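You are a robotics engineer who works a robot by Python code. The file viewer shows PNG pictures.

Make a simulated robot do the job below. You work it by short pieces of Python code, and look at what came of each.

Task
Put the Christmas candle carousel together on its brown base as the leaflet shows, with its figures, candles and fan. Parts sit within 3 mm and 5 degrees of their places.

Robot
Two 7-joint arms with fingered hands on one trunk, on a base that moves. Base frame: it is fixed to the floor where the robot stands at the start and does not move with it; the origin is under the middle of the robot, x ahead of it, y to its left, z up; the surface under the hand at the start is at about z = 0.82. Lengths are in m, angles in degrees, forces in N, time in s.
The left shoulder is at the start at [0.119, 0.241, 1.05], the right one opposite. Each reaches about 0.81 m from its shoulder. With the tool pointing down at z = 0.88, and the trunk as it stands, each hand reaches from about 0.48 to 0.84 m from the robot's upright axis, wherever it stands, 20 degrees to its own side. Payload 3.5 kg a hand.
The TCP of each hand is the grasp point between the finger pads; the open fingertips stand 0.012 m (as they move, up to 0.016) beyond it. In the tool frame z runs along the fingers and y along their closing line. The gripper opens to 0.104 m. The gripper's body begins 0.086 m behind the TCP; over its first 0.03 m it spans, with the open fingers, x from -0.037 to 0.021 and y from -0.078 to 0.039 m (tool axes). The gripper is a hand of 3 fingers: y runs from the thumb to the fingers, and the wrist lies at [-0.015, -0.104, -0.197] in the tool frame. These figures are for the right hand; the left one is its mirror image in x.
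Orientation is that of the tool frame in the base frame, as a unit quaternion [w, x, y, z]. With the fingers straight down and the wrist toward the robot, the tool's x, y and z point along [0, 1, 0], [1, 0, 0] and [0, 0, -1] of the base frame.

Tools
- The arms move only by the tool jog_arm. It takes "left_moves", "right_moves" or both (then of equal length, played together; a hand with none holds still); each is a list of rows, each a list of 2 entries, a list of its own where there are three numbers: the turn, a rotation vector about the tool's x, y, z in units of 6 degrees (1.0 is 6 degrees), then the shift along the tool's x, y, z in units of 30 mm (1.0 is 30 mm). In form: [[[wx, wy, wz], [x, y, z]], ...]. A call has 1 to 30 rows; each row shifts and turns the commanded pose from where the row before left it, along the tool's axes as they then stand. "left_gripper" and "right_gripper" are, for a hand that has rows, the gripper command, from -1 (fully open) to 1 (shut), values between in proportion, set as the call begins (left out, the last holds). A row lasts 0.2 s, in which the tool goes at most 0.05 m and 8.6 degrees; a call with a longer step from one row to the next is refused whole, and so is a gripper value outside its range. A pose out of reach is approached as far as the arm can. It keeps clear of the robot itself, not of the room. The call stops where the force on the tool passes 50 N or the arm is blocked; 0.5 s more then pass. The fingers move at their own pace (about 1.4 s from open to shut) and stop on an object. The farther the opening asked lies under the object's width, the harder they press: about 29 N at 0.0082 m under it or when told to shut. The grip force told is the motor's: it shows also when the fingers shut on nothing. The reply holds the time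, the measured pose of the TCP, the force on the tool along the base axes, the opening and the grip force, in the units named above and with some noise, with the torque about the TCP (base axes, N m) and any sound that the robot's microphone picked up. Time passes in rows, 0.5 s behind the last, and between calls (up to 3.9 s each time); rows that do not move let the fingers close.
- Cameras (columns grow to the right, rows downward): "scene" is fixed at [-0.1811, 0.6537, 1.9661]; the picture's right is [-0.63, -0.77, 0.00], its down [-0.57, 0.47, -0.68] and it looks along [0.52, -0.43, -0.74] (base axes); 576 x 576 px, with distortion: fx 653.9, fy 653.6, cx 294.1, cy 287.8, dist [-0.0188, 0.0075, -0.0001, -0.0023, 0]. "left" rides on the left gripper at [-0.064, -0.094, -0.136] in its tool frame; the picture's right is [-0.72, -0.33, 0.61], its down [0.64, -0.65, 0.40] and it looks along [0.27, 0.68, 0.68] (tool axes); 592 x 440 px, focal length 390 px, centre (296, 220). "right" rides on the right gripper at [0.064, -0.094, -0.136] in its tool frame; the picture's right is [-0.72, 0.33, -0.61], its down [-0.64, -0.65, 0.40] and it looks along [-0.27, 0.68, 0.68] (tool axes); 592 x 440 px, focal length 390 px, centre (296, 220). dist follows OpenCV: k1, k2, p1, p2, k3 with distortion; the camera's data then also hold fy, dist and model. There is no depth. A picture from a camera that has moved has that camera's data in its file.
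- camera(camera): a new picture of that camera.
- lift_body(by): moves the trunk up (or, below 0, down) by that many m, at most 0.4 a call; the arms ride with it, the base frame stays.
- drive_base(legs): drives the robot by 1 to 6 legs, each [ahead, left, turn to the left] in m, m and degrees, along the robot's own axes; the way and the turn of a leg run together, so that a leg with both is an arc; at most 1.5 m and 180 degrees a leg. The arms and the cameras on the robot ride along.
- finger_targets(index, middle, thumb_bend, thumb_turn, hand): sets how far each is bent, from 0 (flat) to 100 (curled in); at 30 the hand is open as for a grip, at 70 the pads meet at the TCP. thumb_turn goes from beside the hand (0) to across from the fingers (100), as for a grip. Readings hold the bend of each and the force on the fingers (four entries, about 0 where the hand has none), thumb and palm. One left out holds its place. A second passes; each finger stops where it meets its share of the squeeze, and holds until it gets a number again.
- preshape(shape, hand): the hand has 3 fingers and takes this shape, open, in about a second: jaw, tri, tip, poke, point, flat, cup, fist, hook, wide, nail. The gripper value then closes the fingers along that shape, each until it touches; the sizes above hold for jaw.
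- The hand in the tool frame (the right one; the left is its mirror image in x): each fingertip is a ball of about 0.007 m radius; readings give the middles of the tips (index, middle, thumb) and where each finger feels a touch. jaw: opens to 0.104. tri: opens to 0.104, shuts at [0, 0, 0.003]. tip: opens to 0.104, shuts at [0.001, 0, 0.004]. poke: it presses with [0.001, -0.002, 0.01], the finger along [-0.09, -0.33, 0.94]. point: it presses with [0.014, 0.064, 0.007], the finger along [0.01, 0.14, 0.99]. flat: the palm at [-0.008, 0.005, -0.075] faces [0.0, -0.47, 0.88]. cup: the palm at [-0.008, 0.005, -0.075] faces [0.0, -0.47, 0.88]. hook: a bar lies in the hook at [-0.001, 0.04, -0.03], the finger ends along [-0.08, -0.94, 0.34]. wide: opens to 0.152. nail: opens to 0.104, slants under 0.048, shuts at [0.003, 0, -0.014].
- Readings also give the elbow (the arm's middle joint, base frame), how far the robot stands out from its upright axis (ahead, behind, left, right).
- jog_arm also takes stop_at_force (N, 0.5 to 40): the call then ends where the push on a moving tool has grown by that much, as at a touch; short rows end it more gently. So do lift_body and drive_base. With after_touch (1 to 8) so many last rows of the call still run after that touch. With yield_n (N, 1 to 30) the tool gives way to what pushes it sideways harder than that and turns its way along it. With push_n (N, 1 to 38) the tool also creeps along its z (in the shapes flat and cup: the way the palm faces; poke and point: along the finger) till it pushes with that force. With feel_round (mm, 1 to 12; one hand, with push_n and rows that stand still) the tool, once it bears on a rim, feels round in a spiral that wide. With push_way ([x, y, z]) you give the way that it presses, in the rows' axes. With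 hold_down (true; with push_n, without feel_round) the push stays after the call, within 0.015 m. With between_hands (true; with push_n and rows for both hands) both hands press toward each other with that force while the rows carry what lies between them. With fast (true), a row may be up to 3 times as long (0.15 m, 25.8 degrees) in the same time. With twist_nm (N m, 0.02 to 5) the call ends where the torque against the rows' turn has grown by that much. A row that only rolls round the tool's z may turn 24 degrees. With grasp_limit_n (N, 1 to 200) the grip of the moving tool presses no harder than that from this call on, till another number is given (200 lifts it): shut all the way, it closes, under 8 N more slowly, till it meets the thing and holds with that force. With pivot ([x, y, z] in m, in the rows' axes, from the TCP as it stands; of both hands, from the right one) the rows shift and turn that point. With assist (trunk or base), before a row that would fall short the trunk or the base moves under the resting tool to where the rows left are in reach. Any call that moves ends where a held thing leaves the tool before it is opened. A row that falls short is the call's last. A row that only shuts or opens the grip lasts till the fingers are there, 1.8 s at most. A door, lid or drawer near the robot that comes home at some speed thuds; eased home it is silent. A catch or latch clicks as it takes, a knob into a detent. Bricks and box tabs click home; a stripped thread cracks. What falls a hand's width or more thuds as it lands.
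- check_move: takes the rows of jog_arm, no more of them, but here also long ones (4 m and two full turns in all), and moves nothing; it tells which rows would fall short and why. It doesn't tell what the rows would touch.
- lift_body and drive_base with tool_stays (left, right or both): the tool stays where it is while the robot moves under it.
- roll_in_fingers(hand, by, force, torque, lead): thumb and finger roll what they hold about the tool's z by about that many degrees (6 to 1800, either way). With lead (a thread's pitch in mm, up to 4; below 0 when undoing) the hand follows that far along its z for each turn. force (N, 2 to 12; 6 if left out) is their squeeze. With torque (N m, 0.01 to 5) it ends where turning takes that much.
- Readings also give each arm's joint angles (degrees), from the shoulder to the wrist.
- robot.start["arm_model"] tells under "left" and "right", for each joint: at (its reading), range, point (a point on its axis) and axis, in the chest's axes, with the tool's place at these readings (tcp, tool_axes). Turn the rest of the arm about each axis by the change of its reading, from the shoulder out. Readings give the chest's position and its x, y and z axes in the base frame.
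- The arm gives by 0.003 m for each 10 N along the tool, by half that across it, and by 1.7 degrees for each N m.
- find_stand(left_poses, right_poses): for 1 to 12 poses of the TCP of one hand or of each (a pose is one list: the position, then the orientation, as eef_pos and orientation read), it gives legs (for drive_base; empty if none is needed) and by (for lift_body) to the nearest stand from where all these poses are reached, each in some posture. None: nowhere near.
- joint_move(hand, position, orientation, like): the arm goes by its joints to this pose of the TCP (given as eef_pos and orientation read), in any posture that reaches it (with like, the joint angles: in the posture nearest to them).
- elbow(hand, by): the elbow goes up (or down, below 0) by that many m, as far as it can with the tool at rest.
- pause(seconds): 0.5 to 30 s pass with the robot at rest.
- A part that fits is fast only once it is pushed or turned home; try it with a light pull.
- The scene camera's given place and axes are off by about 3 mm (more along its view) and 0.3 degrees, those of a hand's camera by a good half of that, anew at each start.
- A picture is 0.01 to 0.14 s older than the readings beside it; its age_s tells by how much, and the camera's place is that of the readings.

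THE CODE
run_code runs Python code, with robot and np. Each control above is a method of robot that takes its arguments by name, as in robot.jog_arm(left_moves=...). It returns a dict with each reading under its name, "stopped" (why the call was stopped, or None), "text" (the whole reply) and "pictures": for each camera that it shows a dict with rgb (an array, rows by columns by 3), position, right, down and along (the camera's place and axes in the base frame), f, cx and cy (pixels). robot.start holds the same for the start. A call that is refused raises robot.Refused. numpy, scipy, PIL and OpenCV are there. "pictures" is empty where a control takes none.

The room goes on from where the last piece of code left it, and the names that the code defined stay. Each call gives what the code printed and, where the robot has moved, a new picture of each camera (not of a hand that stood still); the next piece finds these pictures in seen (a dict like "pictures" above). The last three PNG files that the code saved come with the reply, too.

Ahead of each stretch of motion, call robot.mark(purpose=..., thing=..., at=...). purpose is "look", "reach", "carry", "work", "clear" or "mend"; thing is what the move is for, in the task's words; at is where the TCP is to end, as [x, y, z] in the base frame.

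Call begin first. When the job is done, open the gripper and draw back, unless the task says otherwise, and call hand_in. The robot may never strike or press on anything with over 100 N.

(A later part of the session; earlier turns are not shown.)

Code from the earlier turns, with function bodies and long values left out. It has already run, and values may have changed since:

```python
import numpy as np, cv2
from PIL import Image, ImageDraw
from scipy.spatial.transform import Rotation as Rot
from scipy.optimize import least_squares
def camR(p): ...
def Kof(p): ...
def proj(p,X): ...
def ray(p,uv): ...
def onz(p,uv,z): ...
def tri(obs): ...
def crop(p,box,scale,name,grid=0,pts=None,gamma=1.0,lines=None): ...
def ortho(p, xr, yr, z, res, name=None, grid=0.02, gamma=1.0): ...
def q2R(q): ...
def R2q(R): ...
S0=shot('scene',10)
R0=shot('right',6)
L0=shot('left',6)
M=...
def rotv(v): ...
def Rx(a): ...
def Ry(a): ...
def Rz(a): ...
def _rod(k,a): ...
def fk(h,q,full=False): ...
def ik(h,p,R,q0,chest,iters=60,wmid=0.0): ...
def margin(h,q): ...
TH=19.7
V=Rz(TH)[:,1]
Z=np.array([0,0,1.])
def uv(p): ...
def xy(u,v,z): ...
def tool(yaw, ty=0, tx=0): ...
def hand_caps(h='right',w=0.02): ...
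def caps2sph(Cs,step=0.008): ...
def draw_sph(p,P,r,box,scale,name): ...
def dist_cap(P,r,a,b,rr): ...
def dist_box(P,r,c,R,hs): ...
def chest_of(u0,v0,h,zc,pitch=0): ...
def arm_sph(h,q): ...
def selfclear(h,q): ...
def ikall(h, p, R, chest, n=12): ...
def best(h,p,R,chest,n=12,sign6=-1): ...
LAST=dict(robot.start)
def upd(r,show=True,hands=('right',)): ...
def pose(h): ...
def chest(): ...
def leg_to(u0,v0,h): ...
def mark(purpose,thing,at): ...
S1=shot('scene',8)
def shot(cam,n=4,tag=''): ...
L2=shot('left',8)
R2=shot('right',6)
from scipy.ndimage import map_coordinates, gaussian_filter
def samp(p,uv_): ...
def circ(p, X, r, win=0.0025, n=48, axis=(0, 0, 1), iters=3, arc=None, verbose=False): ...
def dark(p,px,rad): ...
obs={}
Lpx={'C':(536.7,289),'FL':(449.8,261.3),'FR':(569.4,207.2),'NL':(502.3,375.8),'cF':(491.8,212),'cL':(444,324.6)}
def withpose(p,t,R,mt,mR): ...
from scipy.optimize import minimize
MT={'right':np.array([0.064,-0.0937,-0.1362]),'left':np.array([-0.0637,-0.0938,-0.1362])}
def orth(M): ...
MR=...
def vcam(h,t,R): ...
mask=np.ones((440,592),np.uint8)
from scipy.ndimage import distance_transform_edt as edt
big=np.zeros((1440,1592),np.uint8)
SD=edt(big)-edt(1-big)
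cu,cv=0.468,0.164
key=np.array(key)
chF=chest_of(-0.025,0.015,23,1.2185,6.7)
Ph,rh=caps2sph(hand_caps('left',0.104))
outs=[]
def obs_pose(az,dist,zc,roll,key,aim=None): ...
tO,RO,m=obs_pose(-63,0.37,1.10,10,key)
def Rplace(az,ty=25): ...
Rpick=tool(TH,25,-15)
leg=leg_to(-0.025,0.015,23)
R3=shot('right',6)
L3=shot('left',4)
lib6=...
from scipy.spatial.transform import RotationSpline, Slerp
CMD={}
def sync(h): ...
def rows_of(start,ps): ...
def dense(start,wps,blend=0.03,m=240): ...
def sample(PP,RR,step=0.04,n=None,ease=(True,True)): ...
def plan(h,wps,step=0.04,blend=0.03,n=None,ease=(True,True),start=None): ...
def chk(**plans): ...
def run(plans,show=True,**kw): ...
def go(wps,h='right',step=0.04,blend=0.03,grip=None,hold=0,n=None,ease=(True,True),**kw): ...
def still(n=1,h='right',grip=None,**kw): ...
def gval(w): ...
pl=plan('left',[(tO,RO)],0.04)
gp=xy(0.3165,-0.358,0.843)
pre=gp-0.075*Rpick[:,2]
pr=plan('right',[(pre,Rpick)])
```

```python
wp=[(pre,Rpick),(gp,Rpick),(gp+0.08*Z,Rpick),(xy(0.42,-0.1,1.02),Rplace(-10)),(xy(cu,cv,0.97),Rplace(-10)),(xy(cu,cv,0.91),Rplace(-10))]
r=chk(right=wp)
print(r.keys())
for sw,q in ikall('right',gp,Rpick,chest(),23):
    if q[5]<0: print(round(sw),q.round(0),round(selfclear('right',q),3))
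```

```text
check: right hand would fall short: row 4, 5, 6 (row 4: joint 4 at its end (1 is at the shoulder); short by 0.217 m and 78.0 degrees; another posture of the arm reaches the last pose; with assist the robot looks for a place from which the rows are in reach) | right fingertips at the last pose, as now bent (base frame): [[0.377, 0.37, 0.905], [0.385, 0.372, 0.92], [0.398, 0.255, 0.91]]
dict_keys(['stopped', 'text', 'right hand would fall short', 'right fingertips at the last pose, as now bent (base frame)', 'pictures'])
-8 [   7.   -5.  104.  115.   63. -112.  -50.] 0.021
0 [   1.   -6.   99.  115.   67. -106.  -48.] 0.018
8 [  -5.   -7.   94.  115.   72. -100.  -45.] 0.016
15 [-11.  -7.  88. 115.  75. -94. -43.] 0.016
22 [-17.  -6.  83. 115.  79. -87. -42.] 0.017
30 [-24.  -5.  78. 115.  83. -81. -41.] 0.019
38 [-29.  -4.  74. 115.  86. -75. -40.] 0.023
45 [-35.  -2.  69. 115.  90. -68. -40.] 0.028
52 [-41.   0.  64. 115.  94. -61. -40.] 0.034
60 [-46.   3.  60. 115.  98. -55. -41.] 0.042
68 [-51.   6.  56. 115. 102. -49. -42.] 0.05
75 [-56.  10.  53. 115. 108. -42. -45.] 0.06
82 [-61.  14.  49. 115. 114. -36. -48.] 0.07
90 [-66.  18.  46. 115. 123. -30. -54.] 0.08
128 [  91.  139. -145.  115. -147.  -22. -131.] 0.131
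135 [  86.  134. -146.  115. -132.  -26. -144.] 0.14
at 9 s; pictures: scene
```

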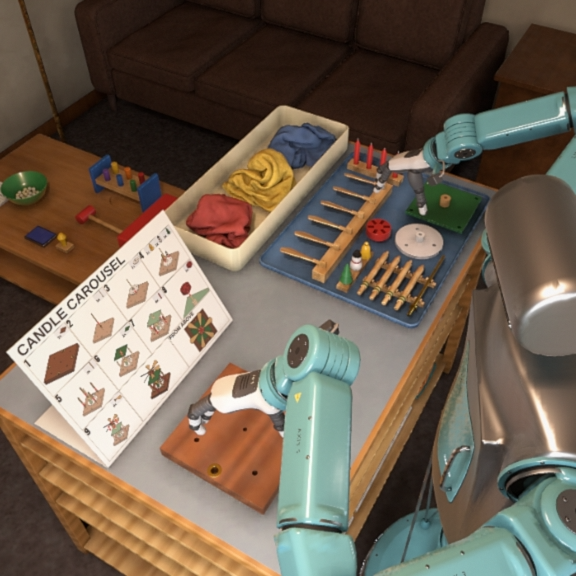

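```python
q0=np.array(LAST['right_joint angles']); cp,cR=chest()
pre2=gp-0.12*Rpick[:,2]
c=[(sw,q) for sw,q in ikall('right',pre2,Rpick,chest(),23) if q[5]<0]
for sw,q in c: print(round(sw),q.round(0))
q1=[q for sw,q in c if abs(sw-45)<1][0]
for s in np.linspace(0,1,11):
    tp,tR,P,AX=fk('right',q0+(q1-q0)*s,True); print(round(s,1),uv(cp+cR@tp).round(3),'elbow',uv(cp+cR@P[3]).round(2),'toolz',uv(cR@tR[:,2]).round(2))
print('now')
for sw,q in ikall('right',*pose('right'),chest(),23):
    if q[5]<0: print(round(sw),q.round(0))
```

```text
8 [  -9.    8.  105.  118.   83. -113.  -29.]
15 [ -15.    6.  101.  118.   87. -107.  -28.]
22 [ -21.    5.   98.  118.   90. -100.  -28.]
30 [-28.   5.  94. 118.  94. -93. -28.]
38 [-34.   5.  91. 118.  97. -87. -29.]
45 [-40.   5.  87. 118. 101. -80. -30.]
52 [-46.   5.  83. 118. 104. -74. -31.]
60 [-52.   6.  80. 118. 109. -67. -33.]
68 [-59.   7.  76. 118. 113. -61. -36.]
75 [-65.   9.  73. 118. 118. -55. -39.]
0.0 [ 0.414 -0.385  1.05 ] elbow [ 0.06 -0.44  1.36] toolz [ 0.  0. -1.]
0.1 [ 0.458 -0.31   1.046] elbow [ 0.14 -0.46  1.35] toolz [-0.03 -0.08 -1.  ]
0.2 [ 0.479 -0.226  1.038] elbow [ 0.21 -0.46  1.32] toolz [-0.03 -0.07 -1.  ]
0.3 [ 0.482 -0.151  1.037] elbow [ 0.25 -0.46  1.27] toolz [-0.03  0.01 -1.  ]
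0.4 [ 0.479 -0.098  1.045] elbow [ 0.28 -0.45  1.2 ] toolz [-0.04  0.15 -0.99]
0.5 [ 0.479 -0.079  1.056] elbow [ 0.27 -0.44  1.13] toolz [-0.05  0.31 -0.95]
0.6 [ 0.483 -0.097  1.059] elbow [ 0.24 -0.42  1.07] toolz [-0.04  0.46 -0.89]
0.7 [ 0.483 -0.15   1.044] elbow [ 0.18 -0.41  1.02] toolz [ 0.02  0.56 -0.83]
0.8 [ 0.46 -0.23  1.01] elbow [ 0.11 -0.39  0.99] toolz [ 0.1   0.6  -0.79]
0.9 [ 0.397 -0.323  0.971] elbow [ 0.03 -0.36  0.99] toolz [ 0.19  0.55 -0.81]
1.0 [ 0.289 -0.409  0.948] elbow [-0.05 -0.32  1.01] toolz [ 0.23  0.42 -0.88]
now
30 [ -20.   42.   74.  137.   58. -109.   20.]
30 [ 160.  138. -106.  137.   58. -109.   20.]
38 [ -29.   44.   77.  137.   61. -103.   24.]
38 [ 151.  136. -103.  137.   61. -103.   24.]
45 [-38.  45.  80. 137.  64. -97.  27.]
45 [ 142.  135. -100.  137.   64.  -97.   27.]
52 [-47.  46.  84. 137.  66. -90.  30.]
52 [133. 134. -96. 137.  66. -90.  30.]
60 [-57.  47.  88. 137.  68. -84.  33.]
60 [123. 133. -92. 137.  68. -84.  33.]
68 [113. 133. -89. 137.  70. -77.  36.]
75 [103. 134. -85. 137.  72. -70.  38.]
82 [ 94. 135. -81. 137.  73. -63.  40.]
90 [ 84. 136. -78. 137.  74. -57.  43.]
98 [ 75. 137. -75. 137.  75. -50.  45.]
105 [ 67. 139. -73. 137.  75. -43.  48.]
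112 [ 59. 141. -71. 137.  75. -36.  50.]
120 [ 51. 144. -69. 137.  75. -29.  54.]
128 [ 43. 146. -68. 137.  73. -22.  59.]
at 9 s; pictures: none, as the robot has not moved
```

```python
lib7=r'''
def simq(h,ps,q0=None,ch=None,every=1,show=True):
    q=np.array(LAST[h+'_joint angles'] if q0 is None else q0,float); ch=ch or chest(); out=[]
    for i,(p,R) in enumerate(ps):
        q,e=ik(h,p,R,q,ch); out.append(q)
        if show and (i%every==0 or i==len(ps)-1 or e>0.002): print(i,uv(p).round(3),q.round(0),'err %.3f'%e,'self %.3f'%selfclear(h,q),'elbow',uv(ch[0]+ch[1]@fk(h,q,True)[2][3]).round(2))
    return out
def slerp(R1,R2,s): return R1@rotv(s*Rot.from_matrix(R1.T@R2).as_rotvec())
'''
open('lib7.py','w').write(lib7); exec(lib7)
Rp=Rplace(-10)
wp=[(gp+0.1*Z,Rpick),(xy(0.5,-0.27,1.0),slerp(Rpick,Rp,0.3)),(xy(0.55,-0.05,1.0),slerp(Rpick,Rp,0.75)),(xy(cu,cv,0.98),Rp)]
ps=plan('right',wp,start=(gp,Rpick),blend=0.08); qs=simq('right',ps,q1,every=2)
print('back')
Rd=tool(TH,30)
ps=plan('right',[(xy(0.42,0.1,1.0),Rp),(xy(0.52,-0.1,1.0),slerp(Rp,Rd,0.4)),(xy(0.5,-0.35,0.98),slerp(Rp,Rd,0.85)),(xy(0.397,-0.55,0.92),Rd)],start=(xy(cu,cv,0.92),Rp),blend=0.08); qs=simq('right',ps,qs[-1],every=2)
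```

```text
0 [ 0.316 -0.358  0.859] [-32.  -3.  73. 118.  88. -74. -37.] err 0.000 self 0.026 elbow [-0.03 -0.27  0.97]
2 [ 0.325 -0.354  0.928] [-35.   1.  78. 128.  90. -76. -25.] err 0.000 self 0.037 elbow [-0.04 -0.29  0.99]
4 [ 0.386 -0.324  0.965] [-31.  10.  73. 135.  81. -73. -18.] err 0.000 self 0.060 elbow [ 0.   -0.32  0.98]
6 [ 0.455 -0.291  0.986] [-23.  20.  61. 136.  68. -70. -15.] err 0.000 self 0.086 elbow [ 0.07 -0.35  0.97]
8 [ 0.503 -0.244  0.999] [-16.  28.  47. 137.  55. -67. -14.] err 0.000 self 0.103 elbow [ 0.12 -0.36  0.97]
10 [ 0.52  -0.184  1.   ] [-10.  30.  31. 141.  39. -65. -15.] err 0.000 self 0.106 elbow [ 0.15 -0.35  0.97]
12 [ 0.533 -0.123  1.   ] [ -2.  31.  13. 141.  24. -66. -17.] err 0.000 self 0.107 elbow [ 0.18 -0.34  0.96]
14 [ 0.543 -0.059  0.999] [  8.  30.  -5. 138.  10. -68. -22.] err 0.000 self 0.102 elbow [ 0.22 -0.31  0.95]
16 [0.524 0.017 0.994] [ 15.  23. -23. 136.  -6. -71. -27.] err 0.000 self 0.082 elbow [ 0.23 -0.25  0.94]
18 [0.496 0.09  0.987] [ 20.  14. -37. 130. -20. -74. -30.] err 0.000 self 0.060 elbow [ 0.24 -0.2   0.93]
20 [0.473 0.152 0.981] [ 24.   7. -46. 121. -28. -74. -33.] err 0.000 self 0.042 elbow [ 0.23 -0.15  0.93]
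21 [0.468 0.164 0.98 ] [ 25.   5. -48. 120. -30. -74. -33.] err 0.000 self 0.038 elbow [ 0.23 -0.15  0.93]
back
0 [0.461 0.155 0.931] [ 19.   8. -49. 116. -34. -67. -27.] err 0.000 self 0.044 elbow [ 0.22 -0.17  0.93]
2 [0.434 0.113 0.98 ] [ 17.  11. -49. 132. -32. -77. -34.] err 0.000 self 0.044 elbow [ 0.21 -0.19  0.92]
4 [0.446 0.049 1.   ] [ 13.  16. -37. 144. -22. -82. -31.] err 0.000 self 0.057 elbow [ 0.21 -0.22  0.93]
5 [0.46  0.021 1.   ] [ 12.  17. -30. 144. -16. -82. -28.] err 0.007 self 0.067 elbow [ 0.21 -0.23  0.93]
6 [ 0.474 -0.007  1.   ] [ 12.  19. -22. 144.  -8. -82. -24.] err 0.012 self 0.074 elbow [ 0.21 -0.25  0.93]
7 [ 0.488 -0.036  1.   ] [ 11.  22. -12. 144.   2. -82. -21.] err 0.012 self 0.083 elbow [ 0.22 -0.27  0.94]
8 [ 0.501 -0.064  1.   ] [  9.  25.  -3. 144.  11. -81. -18.] err 0.008 self 0.091 elbow [ 0.21 -0.29  0.94]
10 [ 0.517 -0.122  0.998] [  4.  27.  14. 143.  26. -81. -13.] err 0.000 self 0.098 elbow [ 0.2  -0.31  0.95]
12 [ 0.513 -0.184  0.993] [ -1.  28.  31. 139.  41. -82. -11.] err 0.000 self 0.101 elbow [ 0.18 -0.33  0.95]
14 [ 0.508 -0.247  0.988] [ -4.  28.  46. 132.  54. -85. -10.] err 0.000 self 0.103 elbow [ 0.17 -0.34  0.96]
16 [ 0.503 -0.31   0.983] [ -4.  30.  56. 121.  62. -90.  -9.] err 0.000 self 0.109 elbow [ 0.17 -0.35  0.97]
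18 [ 0.483 -0.381  0.97 ] [ -6.  33.  67. 108.  69. -94. -12.] err 0.000 self 0.115 elbow [ 0.16 -0.37  0.98]
20 [ 0.449 -0.449  0.95 ] [-10.  35.  76.  95.  73. -97. -20.] err 0.000 self 0.120 elbow [ 0.15 -0.39  0.99]
22 [ 0.414 -0.516  0.93 ] [ -15.   40.   83.   77.   75. -100.  -29.] err 0.000 self 0.131 elbow [ 0.15 -0.41  1.02]
24 [ 0.397 -0.55   0.92 ] [ -17.   44.   86.   64.   75. -100.  -35.] err 0.000 self 0.139 elbow [ 0.15 -0.43  1.04]
at 9 s; pictures: none, as the robot has not moved
```

```python
mark('reach','spindle',gp)
r=upd(robot.joint_move(hand='right',position=list(map(float,pre2)),orientation=R2q(Rpick),like=list(map(float,q1))),hands=('right','left'))
CMD['right']=(pre2,Rpick); print(uv(pose('right')[0]-pre2)*1000,LAST['chest position'])
R4=shot('right',6)
crop(R4,(0,100,400,440),3.5,'a.png',grid=20)
```

```text
t=14.3 stopped=None
  right uv [ 0.2873 -0.4088  0.9491] F [0.3, 0.2, 0.6] M [0.02, 0.02, -0.03] w 0.1035 gf 0.0 q [-40.6, 4.5, 86.5, 118.4, 100.9, -79.9, -29.9]
  left uv [0.3523 0.3044 1.1571] F [0.4, -0.5, 0.4] M [-0.01, -0.03, 0.03] w 0.1036 gf 0.0 q [110.5, 38.3, -76.7, 120.8, 73.7, -97.8, 79.3]
[-1.0326 -0.0653  1.0489] [0.0069, 0.0346, 1.2186]
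at 14 s; pictures: scene, right, a.png
```

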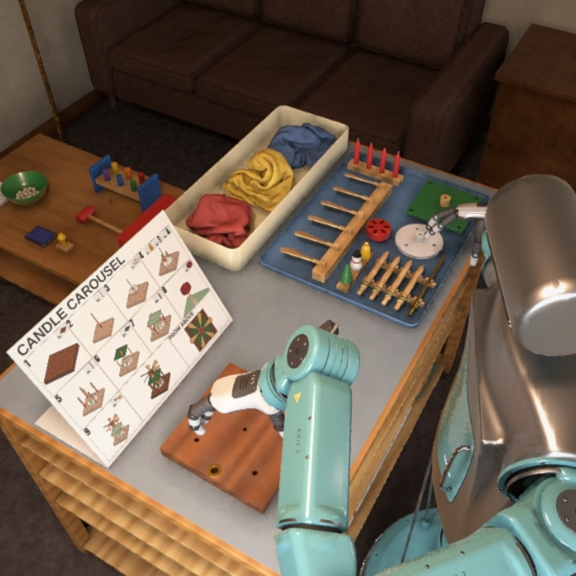

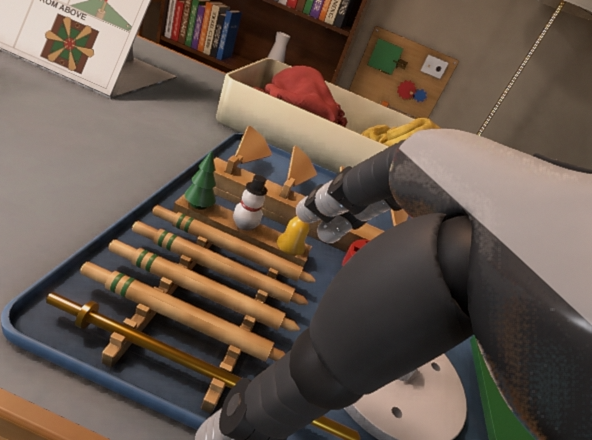

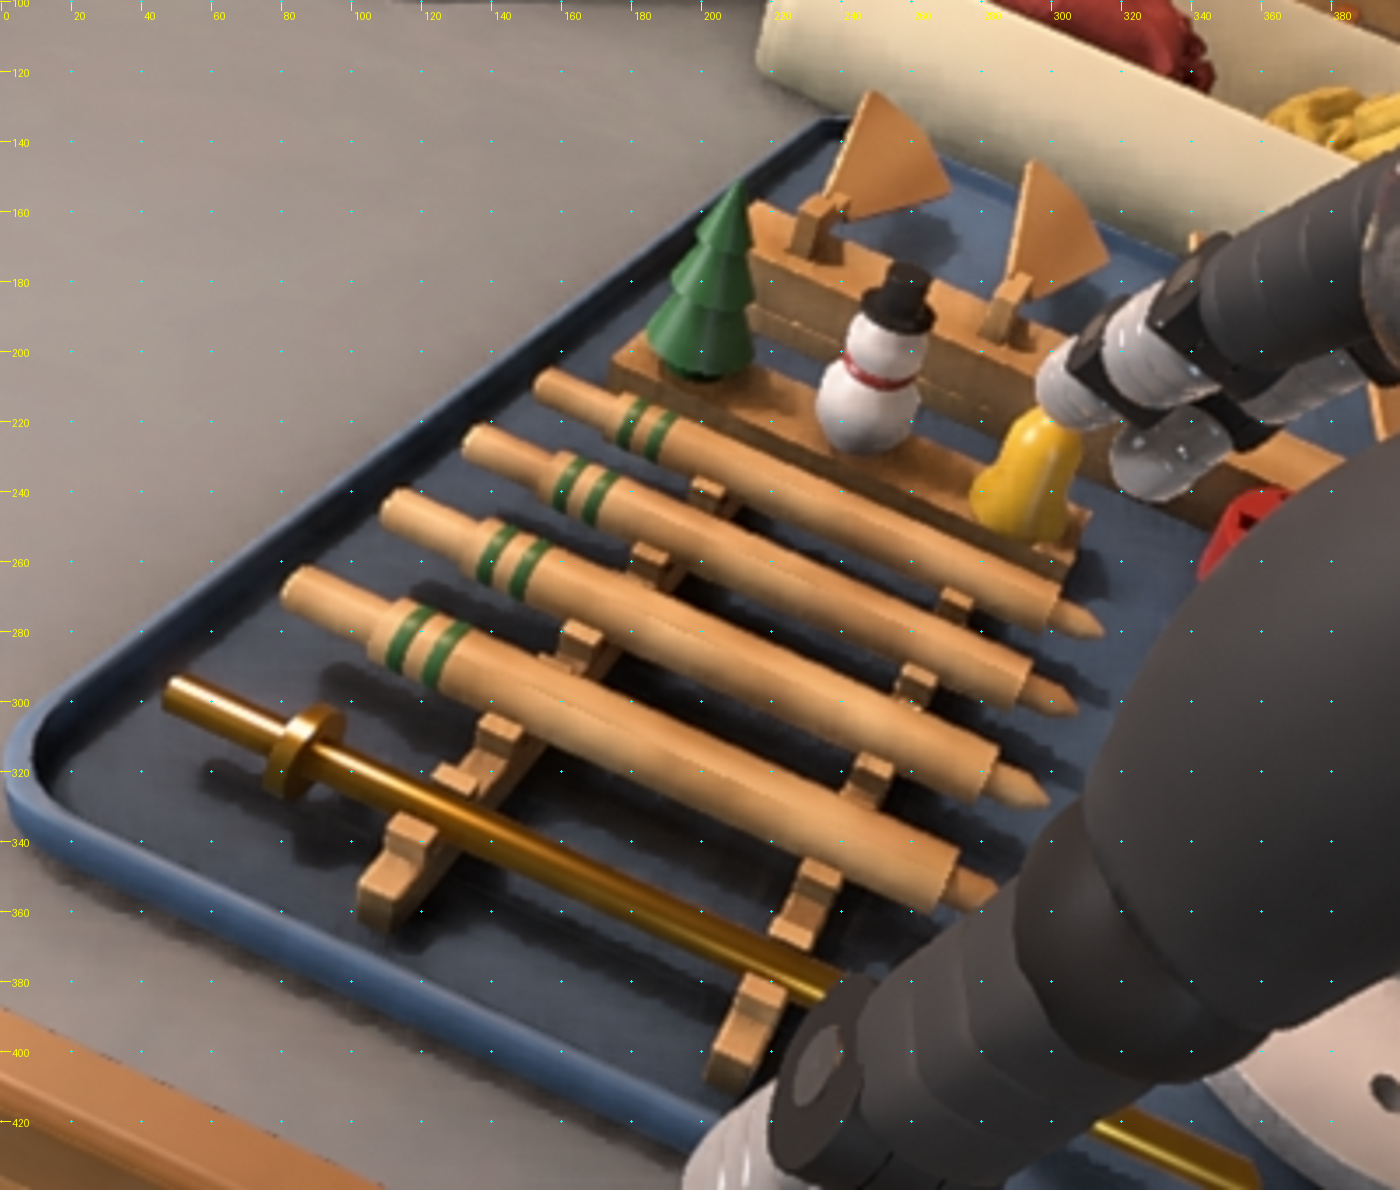

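```python
crop(R4,(30,190,200,380),7,'a.png',grid=10)
crop(R4,(170,130,340,370),6,'b.png',grid=10)
crop(R4,(300,320,500,440),6,'c.png',grid=10)
```

```text
at 14 s; pictures: a.png, b.png, c.png
```

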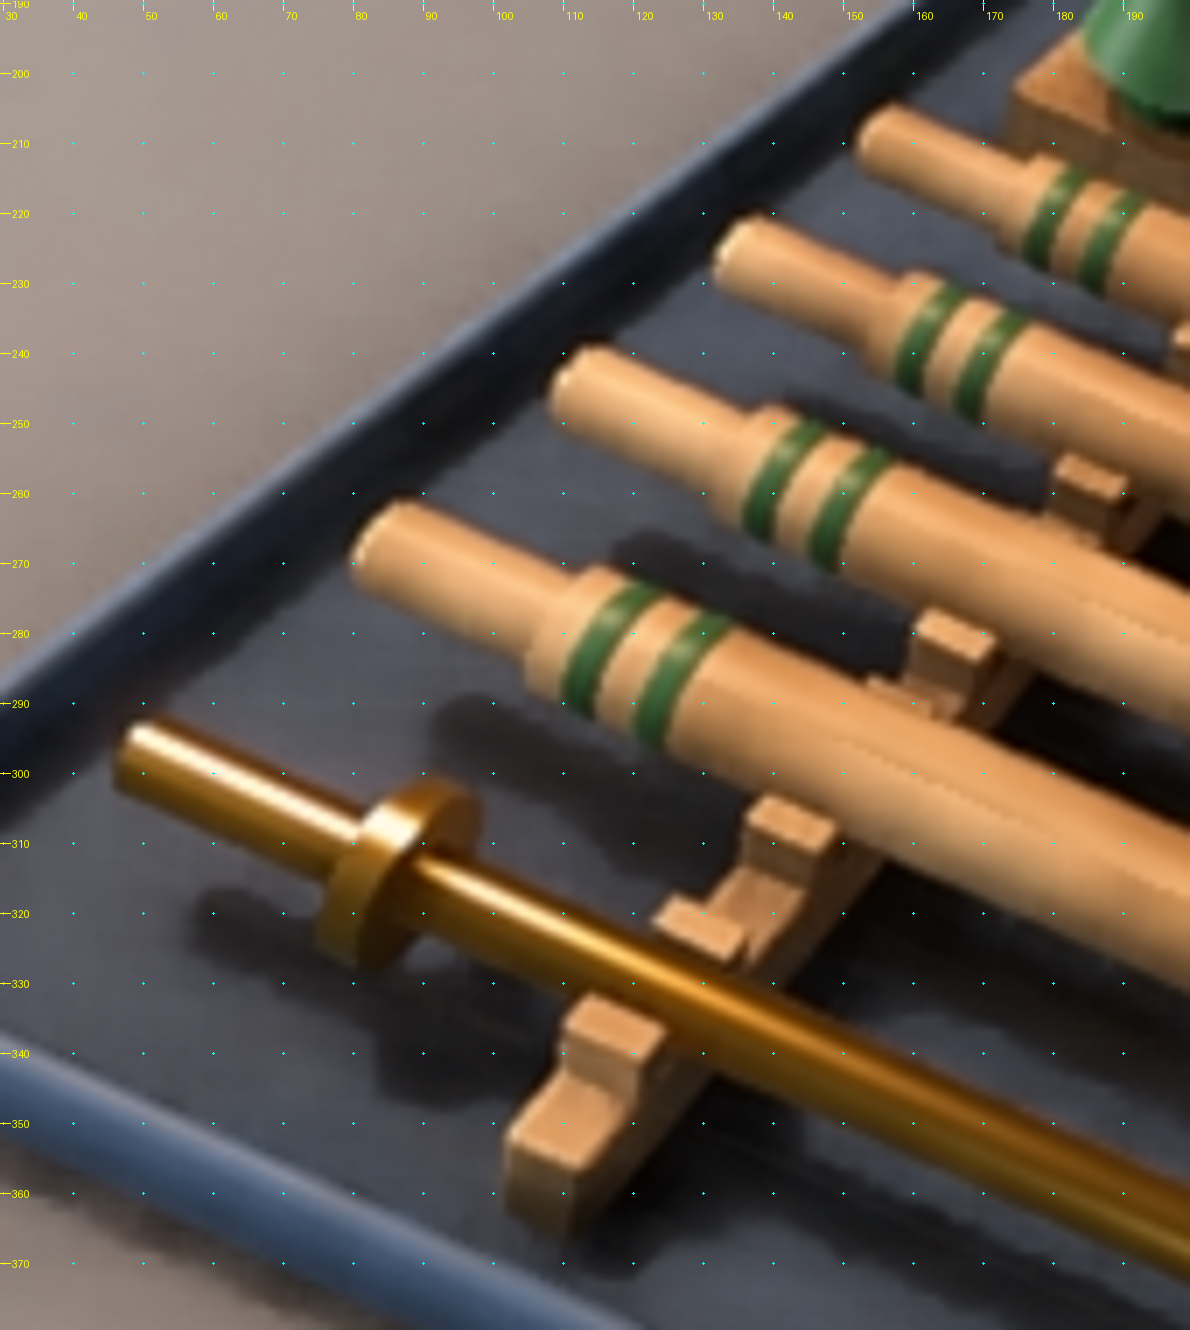

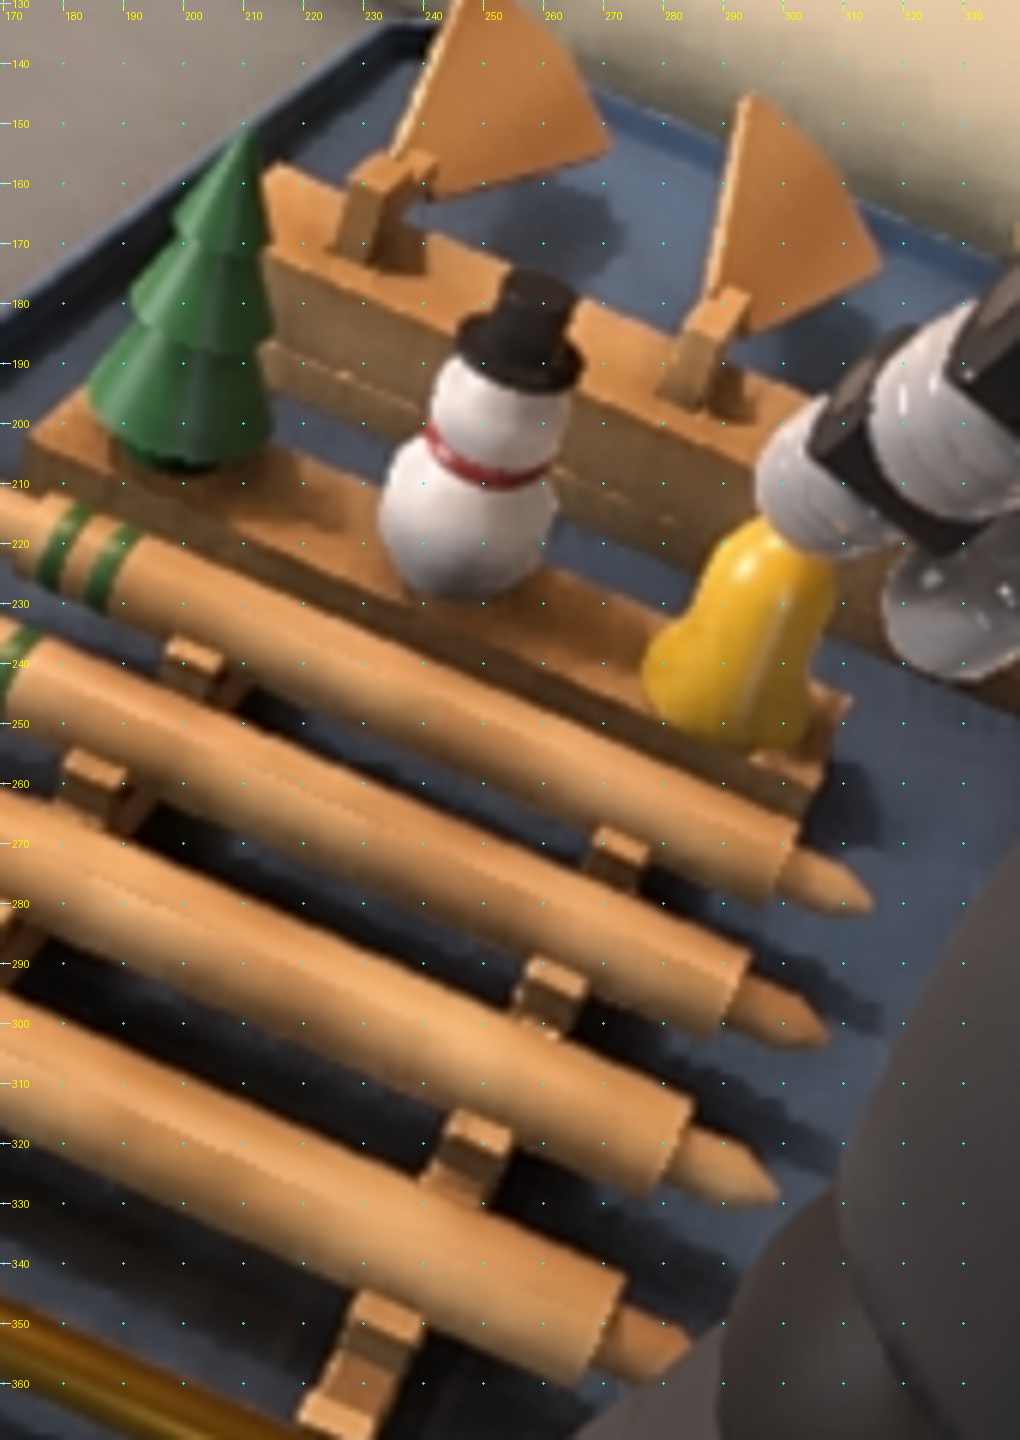

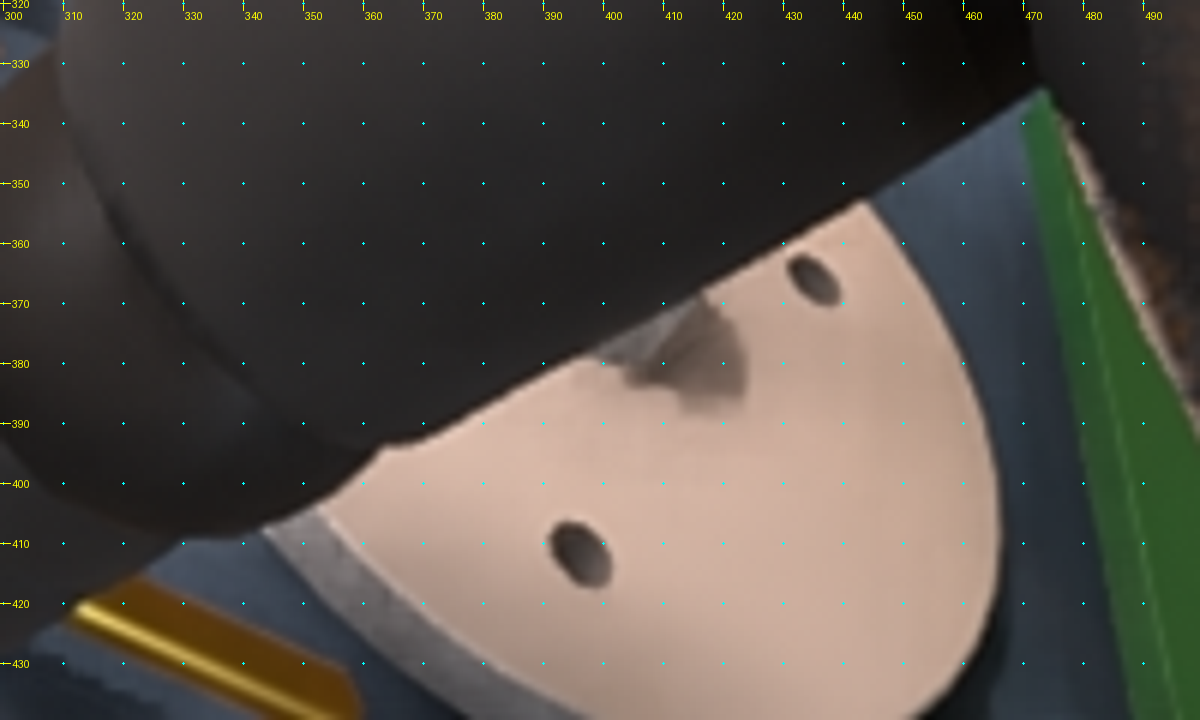

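```python
lib8=r'''
PIC={}; OBS={}; CAL={c:np.zeros(6) for c in ('scene','left','right')}
def adj(p,d):
    # d: shift (mm) and turn (deg) in camera axes
    M_=camR(p); M_=orth(M_); q=dict(p); q['position']=p['position']+M_.T@d[:3]/1000
    M2=rotv(np.radians(d[3:])).T@M_; q['right'],q['down'],q['along']=M2; return q
def cal(p): return adj(p,CAL[p['cam']])
def BA(extra=None,show=True):
    names=sorted({k for _,k in OBS}); names=[k for k in names if sum(1 for _,kk in OBS if kk==k)>=2]
    pics=[n for n in PIC if PIC[n]['cam']!='scene' and any(a==n for a,_ in OBS)]
    X0=np.array([tri([(cal(PIC[a]),o[0]) for (a,kk),o in OBS.items() if kk==k])[0] for k in names]); ix={k:i for i,k in enumerate(names)}
    cams=['scene','left','right']; sig={'scene':np.array([2.5,2.5,5,.25,.25,.25]),'left':np.array([1.5,1.5,2,.15,.15,.15]),'right':np.array([1.5,1.5,2,.15,.15,.15])}
    by={a:[(ix[k],o) for (aa,k),o in OBS.items() if aa==a and k in ix] for a in PIC}; by={a:v for a,v in by.items() if v}
    def un(x): return {c:x[6*i:6*i+6] for i,c in enumerate(cams)},{n:x[18+6*i:24+6*i] for i,n in enumerate(pics)},x[18+6*len(pics):].reshape(-1,3)/1000
    def res(x,rep=False):
        C_,D_,X=un(x); out=[C_[c]/sig[c] for c in cams]+[D_[n]/np.array([.5,.5,.5,.1,.1,.1]) for n in pics]
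        for a,v in by.items():
            p=adj(PIC[a],C_[PIC[a]['cam']]+D_.get(a,0)); e=proj(p,X[[i for i,_ in v]])-np.array([o[0] for _,o in v])
            if rep: print(a,np.round(D_.get(a,0),2),'rms',np.sqrt((e**2).mean()).round(2),[(names[i],ee.round(1)) for (i,o),ee in zip(v,e) if np.abs(ee).max()>2.5*o[1]])
            out.append((e/np.array([o[1] for _,o in v])[:,None]).ravel())
        if extra: out.append(extra({k:X[i] for k,i in ix.items()}))
        return np.concatenate(out)
    f=least_squares(res,np.r_[np.concatenate([CAL[c] for c in cams]),np.zeros(6*len(pics)),X0.ravel()*1000],loss='soft_l1',f_scale=2.0)
    C_,D_,X=un(f.x); CAL.update({c:C_[c].copy() for c in cams})
    if show: res(f.x,True); print({c:v.round(2) for c,v in CAL.items()})
    return {k:X[i] for k,i in ix.items()},{a:adj(PIC[a],C_[PIC[a]['cam']]+D_.get(a,0)) for a in PIC}
'''
open('lib8.py','w').write(lib8); exec(lib8)
S0['cam']='scene';R0['cam']='right';L0['cam']='left'
PIC.update(S=S1,R0=R0,R2=R2,R3=R3,R4=R4,L2=L2,L3=L3,L0=L0)
for k,(a,b) in M.items():
    sg=0.3 if k.startswith(('disc','roof')) else 0.7
    if k.startswith(('disc_h','roof')): a=dark(S1,a,3)
    OBS[('S',k)]=(np.array(a),sg)
    if k!='bell_top': OBS[('R0',k)]=(np.array(b),sg)
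for k,a in dict(post1tip=(315,280.5),post2tip=(307.5,302.5),post3tip=(299,328.5),disc_hB=(435.2,366.1),disc_hC=(396.3,411.9),tree=(211,150),snow_top=(258.5,178),lugN=(217.5,383),lugF=(226,366.5)).items(): OBS[('R4',k)]=(np.array(a),0.3 if 'disc' in k else 0.7)
for k,a in dict(post1tip=(188.5,357.5),post2tip=(175.5,394.5),post3tip=(161,435),tree=(75.5,213.5),snow_top=(138.8,250.5),hub_c=(258.3,322.8),bell_top=(188,285)).items(): OBS[('R3',k)]=(np.array(a),0.7)
OBS[('R0','lugN')]=(np.array((29.3,406.3)),0.7); OBS[('R0','lugF')]=(np.array((37.5,386.3)),0.7); OBS[('R0','bell_top')]=(np.array((126.5,181)),1.0)
OBS[('S','tree')]=(np.array((346.8,262.6)),0.7)
for k in ('disc_hA','disc_hB','disc_hC','disc_boss','roof_h'):
    z={'disc_boss':0.85,'roof_h':0.836}.get(k,0.832); X=onz(R0,M[k][1],z)
    for n in ('R0','R2'): OBS[(n,k)]=(circ(PIC[n],X,0.004,win=0.002)[3],0.3)
for (a,k),px in obs.items(): OBS[('S' if a=='S1' else a,'b'+k)]=(px,0.25)
for k in ('FL','NL','cF','cL'):
    OBS[('L3','b'+k)]=(circ(L3,onz(L2,Lpx[k],0.84),0.007 if k[0]=='c' else 0.005)[3],0.25)
def extra(X):
    o=[]
    zs=np.array([X[k][2] for k in ('bC','bFL','bFR','bNL')]); o+=list((zs-zs.mean())/0.0002)
    zs=np.array([X[k][2] for k in ('disc_hA','disc_hB','disc_hC')]); o+=list((zs-zs.mean())/0.0002)
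    zs=np.array([X['post%dtip'%i][2] for i in (1,2,3,4)]); o+=list((zs-zs.mean())/0.0003)
    return np.array(o)
X,PC=BA(extra)
for k,v in X.items(): print(k,uv(v))
```

```text
Traceback (most recent call last):
  File "code27", line 53, in <module>
    X,PC=BA(extra)
         ~~^^^^^^^
KeyError: 'cam'
at 14 s; pictures: none, as the robot has not moved
```

```python
S1['cam']='scene'
X,PC=BA(extra)
for k,v in X.items(): print(k,uv(v))
```

```text
S 0 rms 0.11 []
R0 [ 0.3   0.21  0.04 -0.05  0.1  -0.05] rms 0.15 []
R2 [-0.05 -0.22  0.09  0.07 -0.02  0.01] rms 0.05 []
R3 [-0.03 -0.05 -0.14  0.   -0.01  0.  ] rms 0.21 []
R4 [-0.19  0.04  0.09 -0.01 -0.03  0.06] rms 0.14 []
L2 [ 0.08  0.09 -0.05 -0.02  0.05  0.03] rms 0.04 []
L3 [-0.06 -0.09  0.04  0.01 -0.04 -0.02] rms 0.06 []
{'scene': array([ 0.74,  0.15, -0.27,  0.01,  0.14, -0.03]), 'left': array([ 0.19,  0.04, -0.21, -0.02,  0.02,  0.02]), 'right': array([ 0.11, -0.14,  1.47,  0.03,  0.07,  0.06])}
bC [0.4646 0.1637 0.8461]
bFL [0.5312 0.2302 0.8461]
bFR [0.531  0.0971 0.8461]
bNL [0.3983 0.2303 0.8461]
bcF [0.5658 0.1636 0.8451]
bcL [0.4649 0.2646 0.8457]
bell_top [ 0.485  -0.395   0.8795]
disc_boss [ 0.394  -0.5188  0.8524]
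disc_hA [ 0.4134 -0.4835  0.8349]
disc_hB [ 0.4144 -0.5529  0.8349]
disc_hC [ 0.3537 -0.5191  0.8349]
hub_c [ 0.4926 -0.4812  0.8605]
lugF [ 0.3214 -0.3947  0.8436]
lugN [ 0.3086 -0.3947  0.8429]
post1tip [ 0.4406 -0.431   0.8441]
post2tip [ 0.4095 -0.4313  0.8441]
post3tip [ 0.3787 -0.4319  0.8441]
post4tip [ 0.3473 -0.4325  0.8441]
roof_h [ 0.4548 -0.6023  0.8436]
snow_top [ 0.485  -0.3437  0.8929]
tree [ 0.4843 -0.2921  0.8997]
at 14 s; pictures: none, as the robot has not moved
```

```python
lib9=r'''
def perp(d):
    e1=np.cross(d,Z) if abs(d[2])<0.9 else np.cross(V,d); e1/=np.linalg.norm(e1); return e1,np.cross(d,e1)
def cyl_edges(p,A,d,r,ss,win,sides=(-1,1)):
    # returns rays through measured outline points and their side sign
    P=A+np.outer(ss,d); n=np.cross(d,P-p['position']); n/=np.linalg.norm(n,axis=1,keepdims=True); out=[];sg=[];st_=[]
    for s in sides:
        t=np.linspace(max(r-win,0),r+win,41); Q=P[:,None]+s*n[:,None]*t[None,:,None]; px=proj(p,Q.reshape(-1,3)).reshape(len(ss),41,2)
        c=samp(p,px); g=np.linalg.norm(np.gradient(gaussian_filter(c,(0.7,1.5,0)),axis=1),axis=2); k=g.argmax(1)
        w=np.clip(g-0.6*g.max(1,keepdims=True),0,None)*(np.abs(np.arange(41)[None]-k[:,None])<10); w/=w.sum(1,keepdims=True)+1e-9
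        e=(px*w[...,None]).sum(1); ok=(k>1)&(k<39)&(e[:,0]>1)&(e[:,0]<p['rgb'].shape[1]-2)&(e[:,1]>1)&(e[:,1]<p['rgb'].shape[0]-2)
        out.append(e[ok]); sg+=[s]*ok.sum()
    return np.vstack(out),np.array(sg)
def cylfit(views,A,d,r,win=0.0015,iters=3,fixr=False,fixd=False,name=None,prior=None):
    # views: list of (pic,[(s0,s1,radius offset),...]) ; axis point A, direction d
    A=np.array(A,float); d=np.array(d,float); d/=np.linalg.norm(d); A00=A.copy(); d00=d.copy()
    for it in range(iters):
        data=[]
        for vi,(p,rs) in enumerate(views):
            for rg in rs:
                dr=rg[2] if len(rg)>2 else 0; sides=rg[3] if len(rg)>3 else (-1,1)
                ss=np.linspace(rg[0],rg[1],max(4,int(abs(rg[1]-rg[0])/0.0015))); e,sg=cyl_edges(p,A,d,r+dr,ss,win,sides)
                if len(e): data.append((p,ray(p,e),sg,dr,e,vi))
        e1,e2=perp(d)
        def un(x):
            dd=d+(0 if fixd else 1)*(x[2]*e1+x[3]*e2)/100; return A+(x[0]*e1+x[1]*e2)/1000,dd/np.linalg.norm(dd),r+(0 if fixr else x[4]/1000)
        def res(x):
            A_,d_,r_=un(x); o=[]
            for p,v,sg,dr,e,vi in data:
                n=np.cross(d_,v); n/=np.linalg.norm(n,axis=1,keepdims=True); o.append(((n@(p['position']-A_))*sg-r_-dr)*1000)
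            o.append(np.r_[(A_-A00)*1000*0.01,(d_-d00)*100*0.01,x*1e-3])
            return np.concatenate(o)
        f=least_squares(res,np.zeros(5),loss='cauchy',f_scale=0.15); A,d,r=un(f.x)
    if name:
        ims=[]
        for vi,(p,rs) in enumerate(views):
            E=np.vstack([D[4] for D in data if D[5]==vi]); lo=np.maximum(E.min(0)-25,0).astype(int); hi=np.minimum(E.max(0)+25,p['rgb'].shape[1::-1]).astype(int)
            sc=min(8,700/max(hi-lo)); im=crop(p,(lo[0],lo[1],hi[0],hi[1]),sc,None); dr_=ImageDraw.Draw(im)
            for u_,v_ in E: x,y=(u_+.5-lo[0])*sc,(v_+.5-lo[1])*sc; dr_.ellipse([x-1,y-1,x+1,y+1],fill=(0,255,0))
            ims.append(im)
        tile(ims,name)
    return A,d,r,np.median(np.abs(f.fun))
def tile(ims,name):
    W=sum(i.width for i in ims); H=max(i.height for i in ims); o=Image.new('RGB',(W,H)); x=0
    for i in ims: o.paste(i,(x,0)); x+=i.width
    o.save(name)
def along(p,px,A,d):
    v=ray(p,px)[0]; s=np.linalg.lstsq(np.c_[d,-v],p['position']-A,rcond=None)[0]; return s[0]
'''
open('lib9.py','w').write(lib9); exec(lib9)
A,d,r_,e=cylfit([(PC['R4'],[(-0.022,0.02),(0.03,0.038),(0.06,0.078)]),(PC['R2'],[(0.05,0.055),(0.075,0.15)][1:]),(PC['R0'],[(0.05,0.125)])][::2],xy(0.315,-0.36,0.841),-V,0.004,name='a.png')
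print(uv(A),uv(d),r_,e)
A,d,r_,e=cylfit([(PC['R4'],[(-0.085,-0.07),(-0.058,-0.045),(-0.028,0.025)]),(PC['R0'],[(0.045,0.125)]),(PC['R2'],[(0.045,0.125)])],A,d,0.004,name='a.png')
print(uv(A),uv(d),r_,e); spA,spd=A,d
print('bottom',along(PC['R4'],(48.5,297),A,d),'collar top face',along(PC['R4'],(88.5,315.5),A,d),'top',along(PC['R0'],(165.8,413),A,d))
PO={}
for i in (1,2,3,4):
    A0=X['post%dtip'%i]+0.075*V
    views=[(PC['R4'],[(-0.025,0.055)]),(PC['R0'],[(0.0,0.055)])]+([(PC['R3'],[(-0.025,0.05)])] if i<4 else [])
    A,d,r_,e=cylfit(views,A0,-V,0.007); PO[i]=(A,d); print(i,uv(A),uv(d),round(r_*2,4),round(e,2))
A,d=PO[4]
print('post4 bottom',along(PC['R4'],(83,266.3),A,d),'shoulder',along(PC['R4'],(110,278.5),A,d),'top shoulder',along(PC['R4'],(269,351),A,d),'tip',(X['post4tip']-A)@d)
print('peg',cylfit([(PC['R4'],[(-0.08,-0.063)])],A,d,0.005,fixd=True)[2]*2)
```

```text
[ 0.3157 -0.36    0.8386] [ 0.009  -0.9996  0.0258] 0.0031799308584122476 0.09667170050633957
[ 0.3159 -0.36    0.8385] [ 0.0092 -0.9999  0.01  ] 0.003166894816414894 0.081005591182673
bottom -0.0916294927587394 collar top face -0.06187601222208653 top 0.1319348983912606
1 [ 0.4394 -0.356   0.8436] [ 0.0072 -1.      0.0044] 0.0141 0.16
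2 [ 0.4084 -0.3563  0.8434] [ 0.0085 -1.      0.0029] 0.0142 0.13
3 [ 0.3773 -0.3569  0.8436] [ 0.0088 -1.      0.0033] 0.0141 0.1
4 [ 0.3456 -0.3575  0.8444] [ 0.0159 -0.9999 -0.0027] 0.014 0.05
post4 bottom -0.08689721122891353 shoulder -0.06542853433117965 top shoulder 0.05939866843257832 tip 0.07501410134177794
peg 0.009062753150686359
at 14 s; pictures: none, as the robot has not moved
```

```python
import os; print(os.path.getmtime('a.png'))
A,d,r_,e=cylfit([(PC['R4'],[(-0.085,-0.07),(-0.058,-0.045),(-0.028,0.025)]),(PC['R0'],[(0.045,0.125)])],spA,spd,0.0037,win=0.001,name='d.png')
print(uv(A),uv(d),r_,e)
```

```text
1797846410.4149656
[ 0.3158 -0.36    0.8387] [ 0.0107 -0.9999  0.0086] 0.0031699215463214946 0.07417388855743756
at 14 s; pictures: d.png
```

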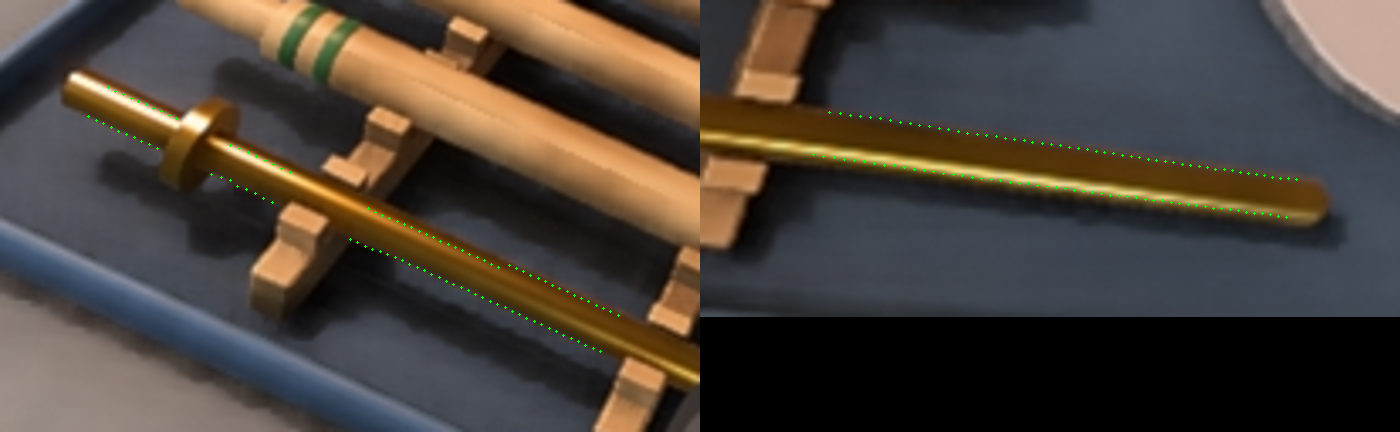

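```python
Rpick=tool(TH+0.5,25,-15)
gp=xy(0.3155,-0.362,0.8435); pre=gp-0.03*Rpick[:,2]
pl=plan('left',[(tO,RO)],0.04); pr=plan('right',[(pre,Rpick)],n=len(pl))
r=run({'left':pl,'right':pr},right_gripper=gval(0.016))
print(LAST['right_fingertips'],LAST['right_bend'],LAST['chest position'])
R5=shot('right',4); L5=shot('left',8)
crop(R5,(100,120,420,440),4,'e.png',grid=20,pts=proj(cal(R5),np.array(LAST['right_fingertips'])@pose('right')[1].T+pose('right')[0]))
crop(L5,(200,0,592,440),3,'f.png',grid=20)
```

```text
t=17.2 stopped=None
  left uv [0.4003 0.3967 0.9906] F [0.2, 0.7, 0.0] M [0.02, 0.01, 0.0] w 0.1036 gf 0.0 q [65.2, 44.4, -58.7, 63.7, 134.9, -68.4, -34.9]
  right uv [ 0.3068 -0.3735  0.8696] F [-1.1, 0.1, 0.3] M [-0.01, 0.03, -0.02] w 0.0154 gf 0.0 q [-34.1, -0.9, 75.4, 115.9, 91.4, -74.7, -38.0]
  >> left joints allow a turn about the tool's z of: [30.0, -150.0] | right joints allow a turn about the tool's z of: [100.0, -160.0]
   left n 12 meas-cmd mm [-0.9 -1.1 -0.1] deg [0.02 0.18 0.05]
   right n 12 meas-cmd mm [-1.8  1.3 -0.2] deg [ 0.13 -0.05  0.17]
[[0.0061, 0.0149, 0.0041], [-0.0115, 0.0149, 0.0038], [-0.0002, -0.0168, 0.0029]] [64.0, 64.0, 64.0, 100.0] [0.0069, 0.0346, 1.218]
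at 17 s; pictures: scene, right, left, e.png, f.png
```

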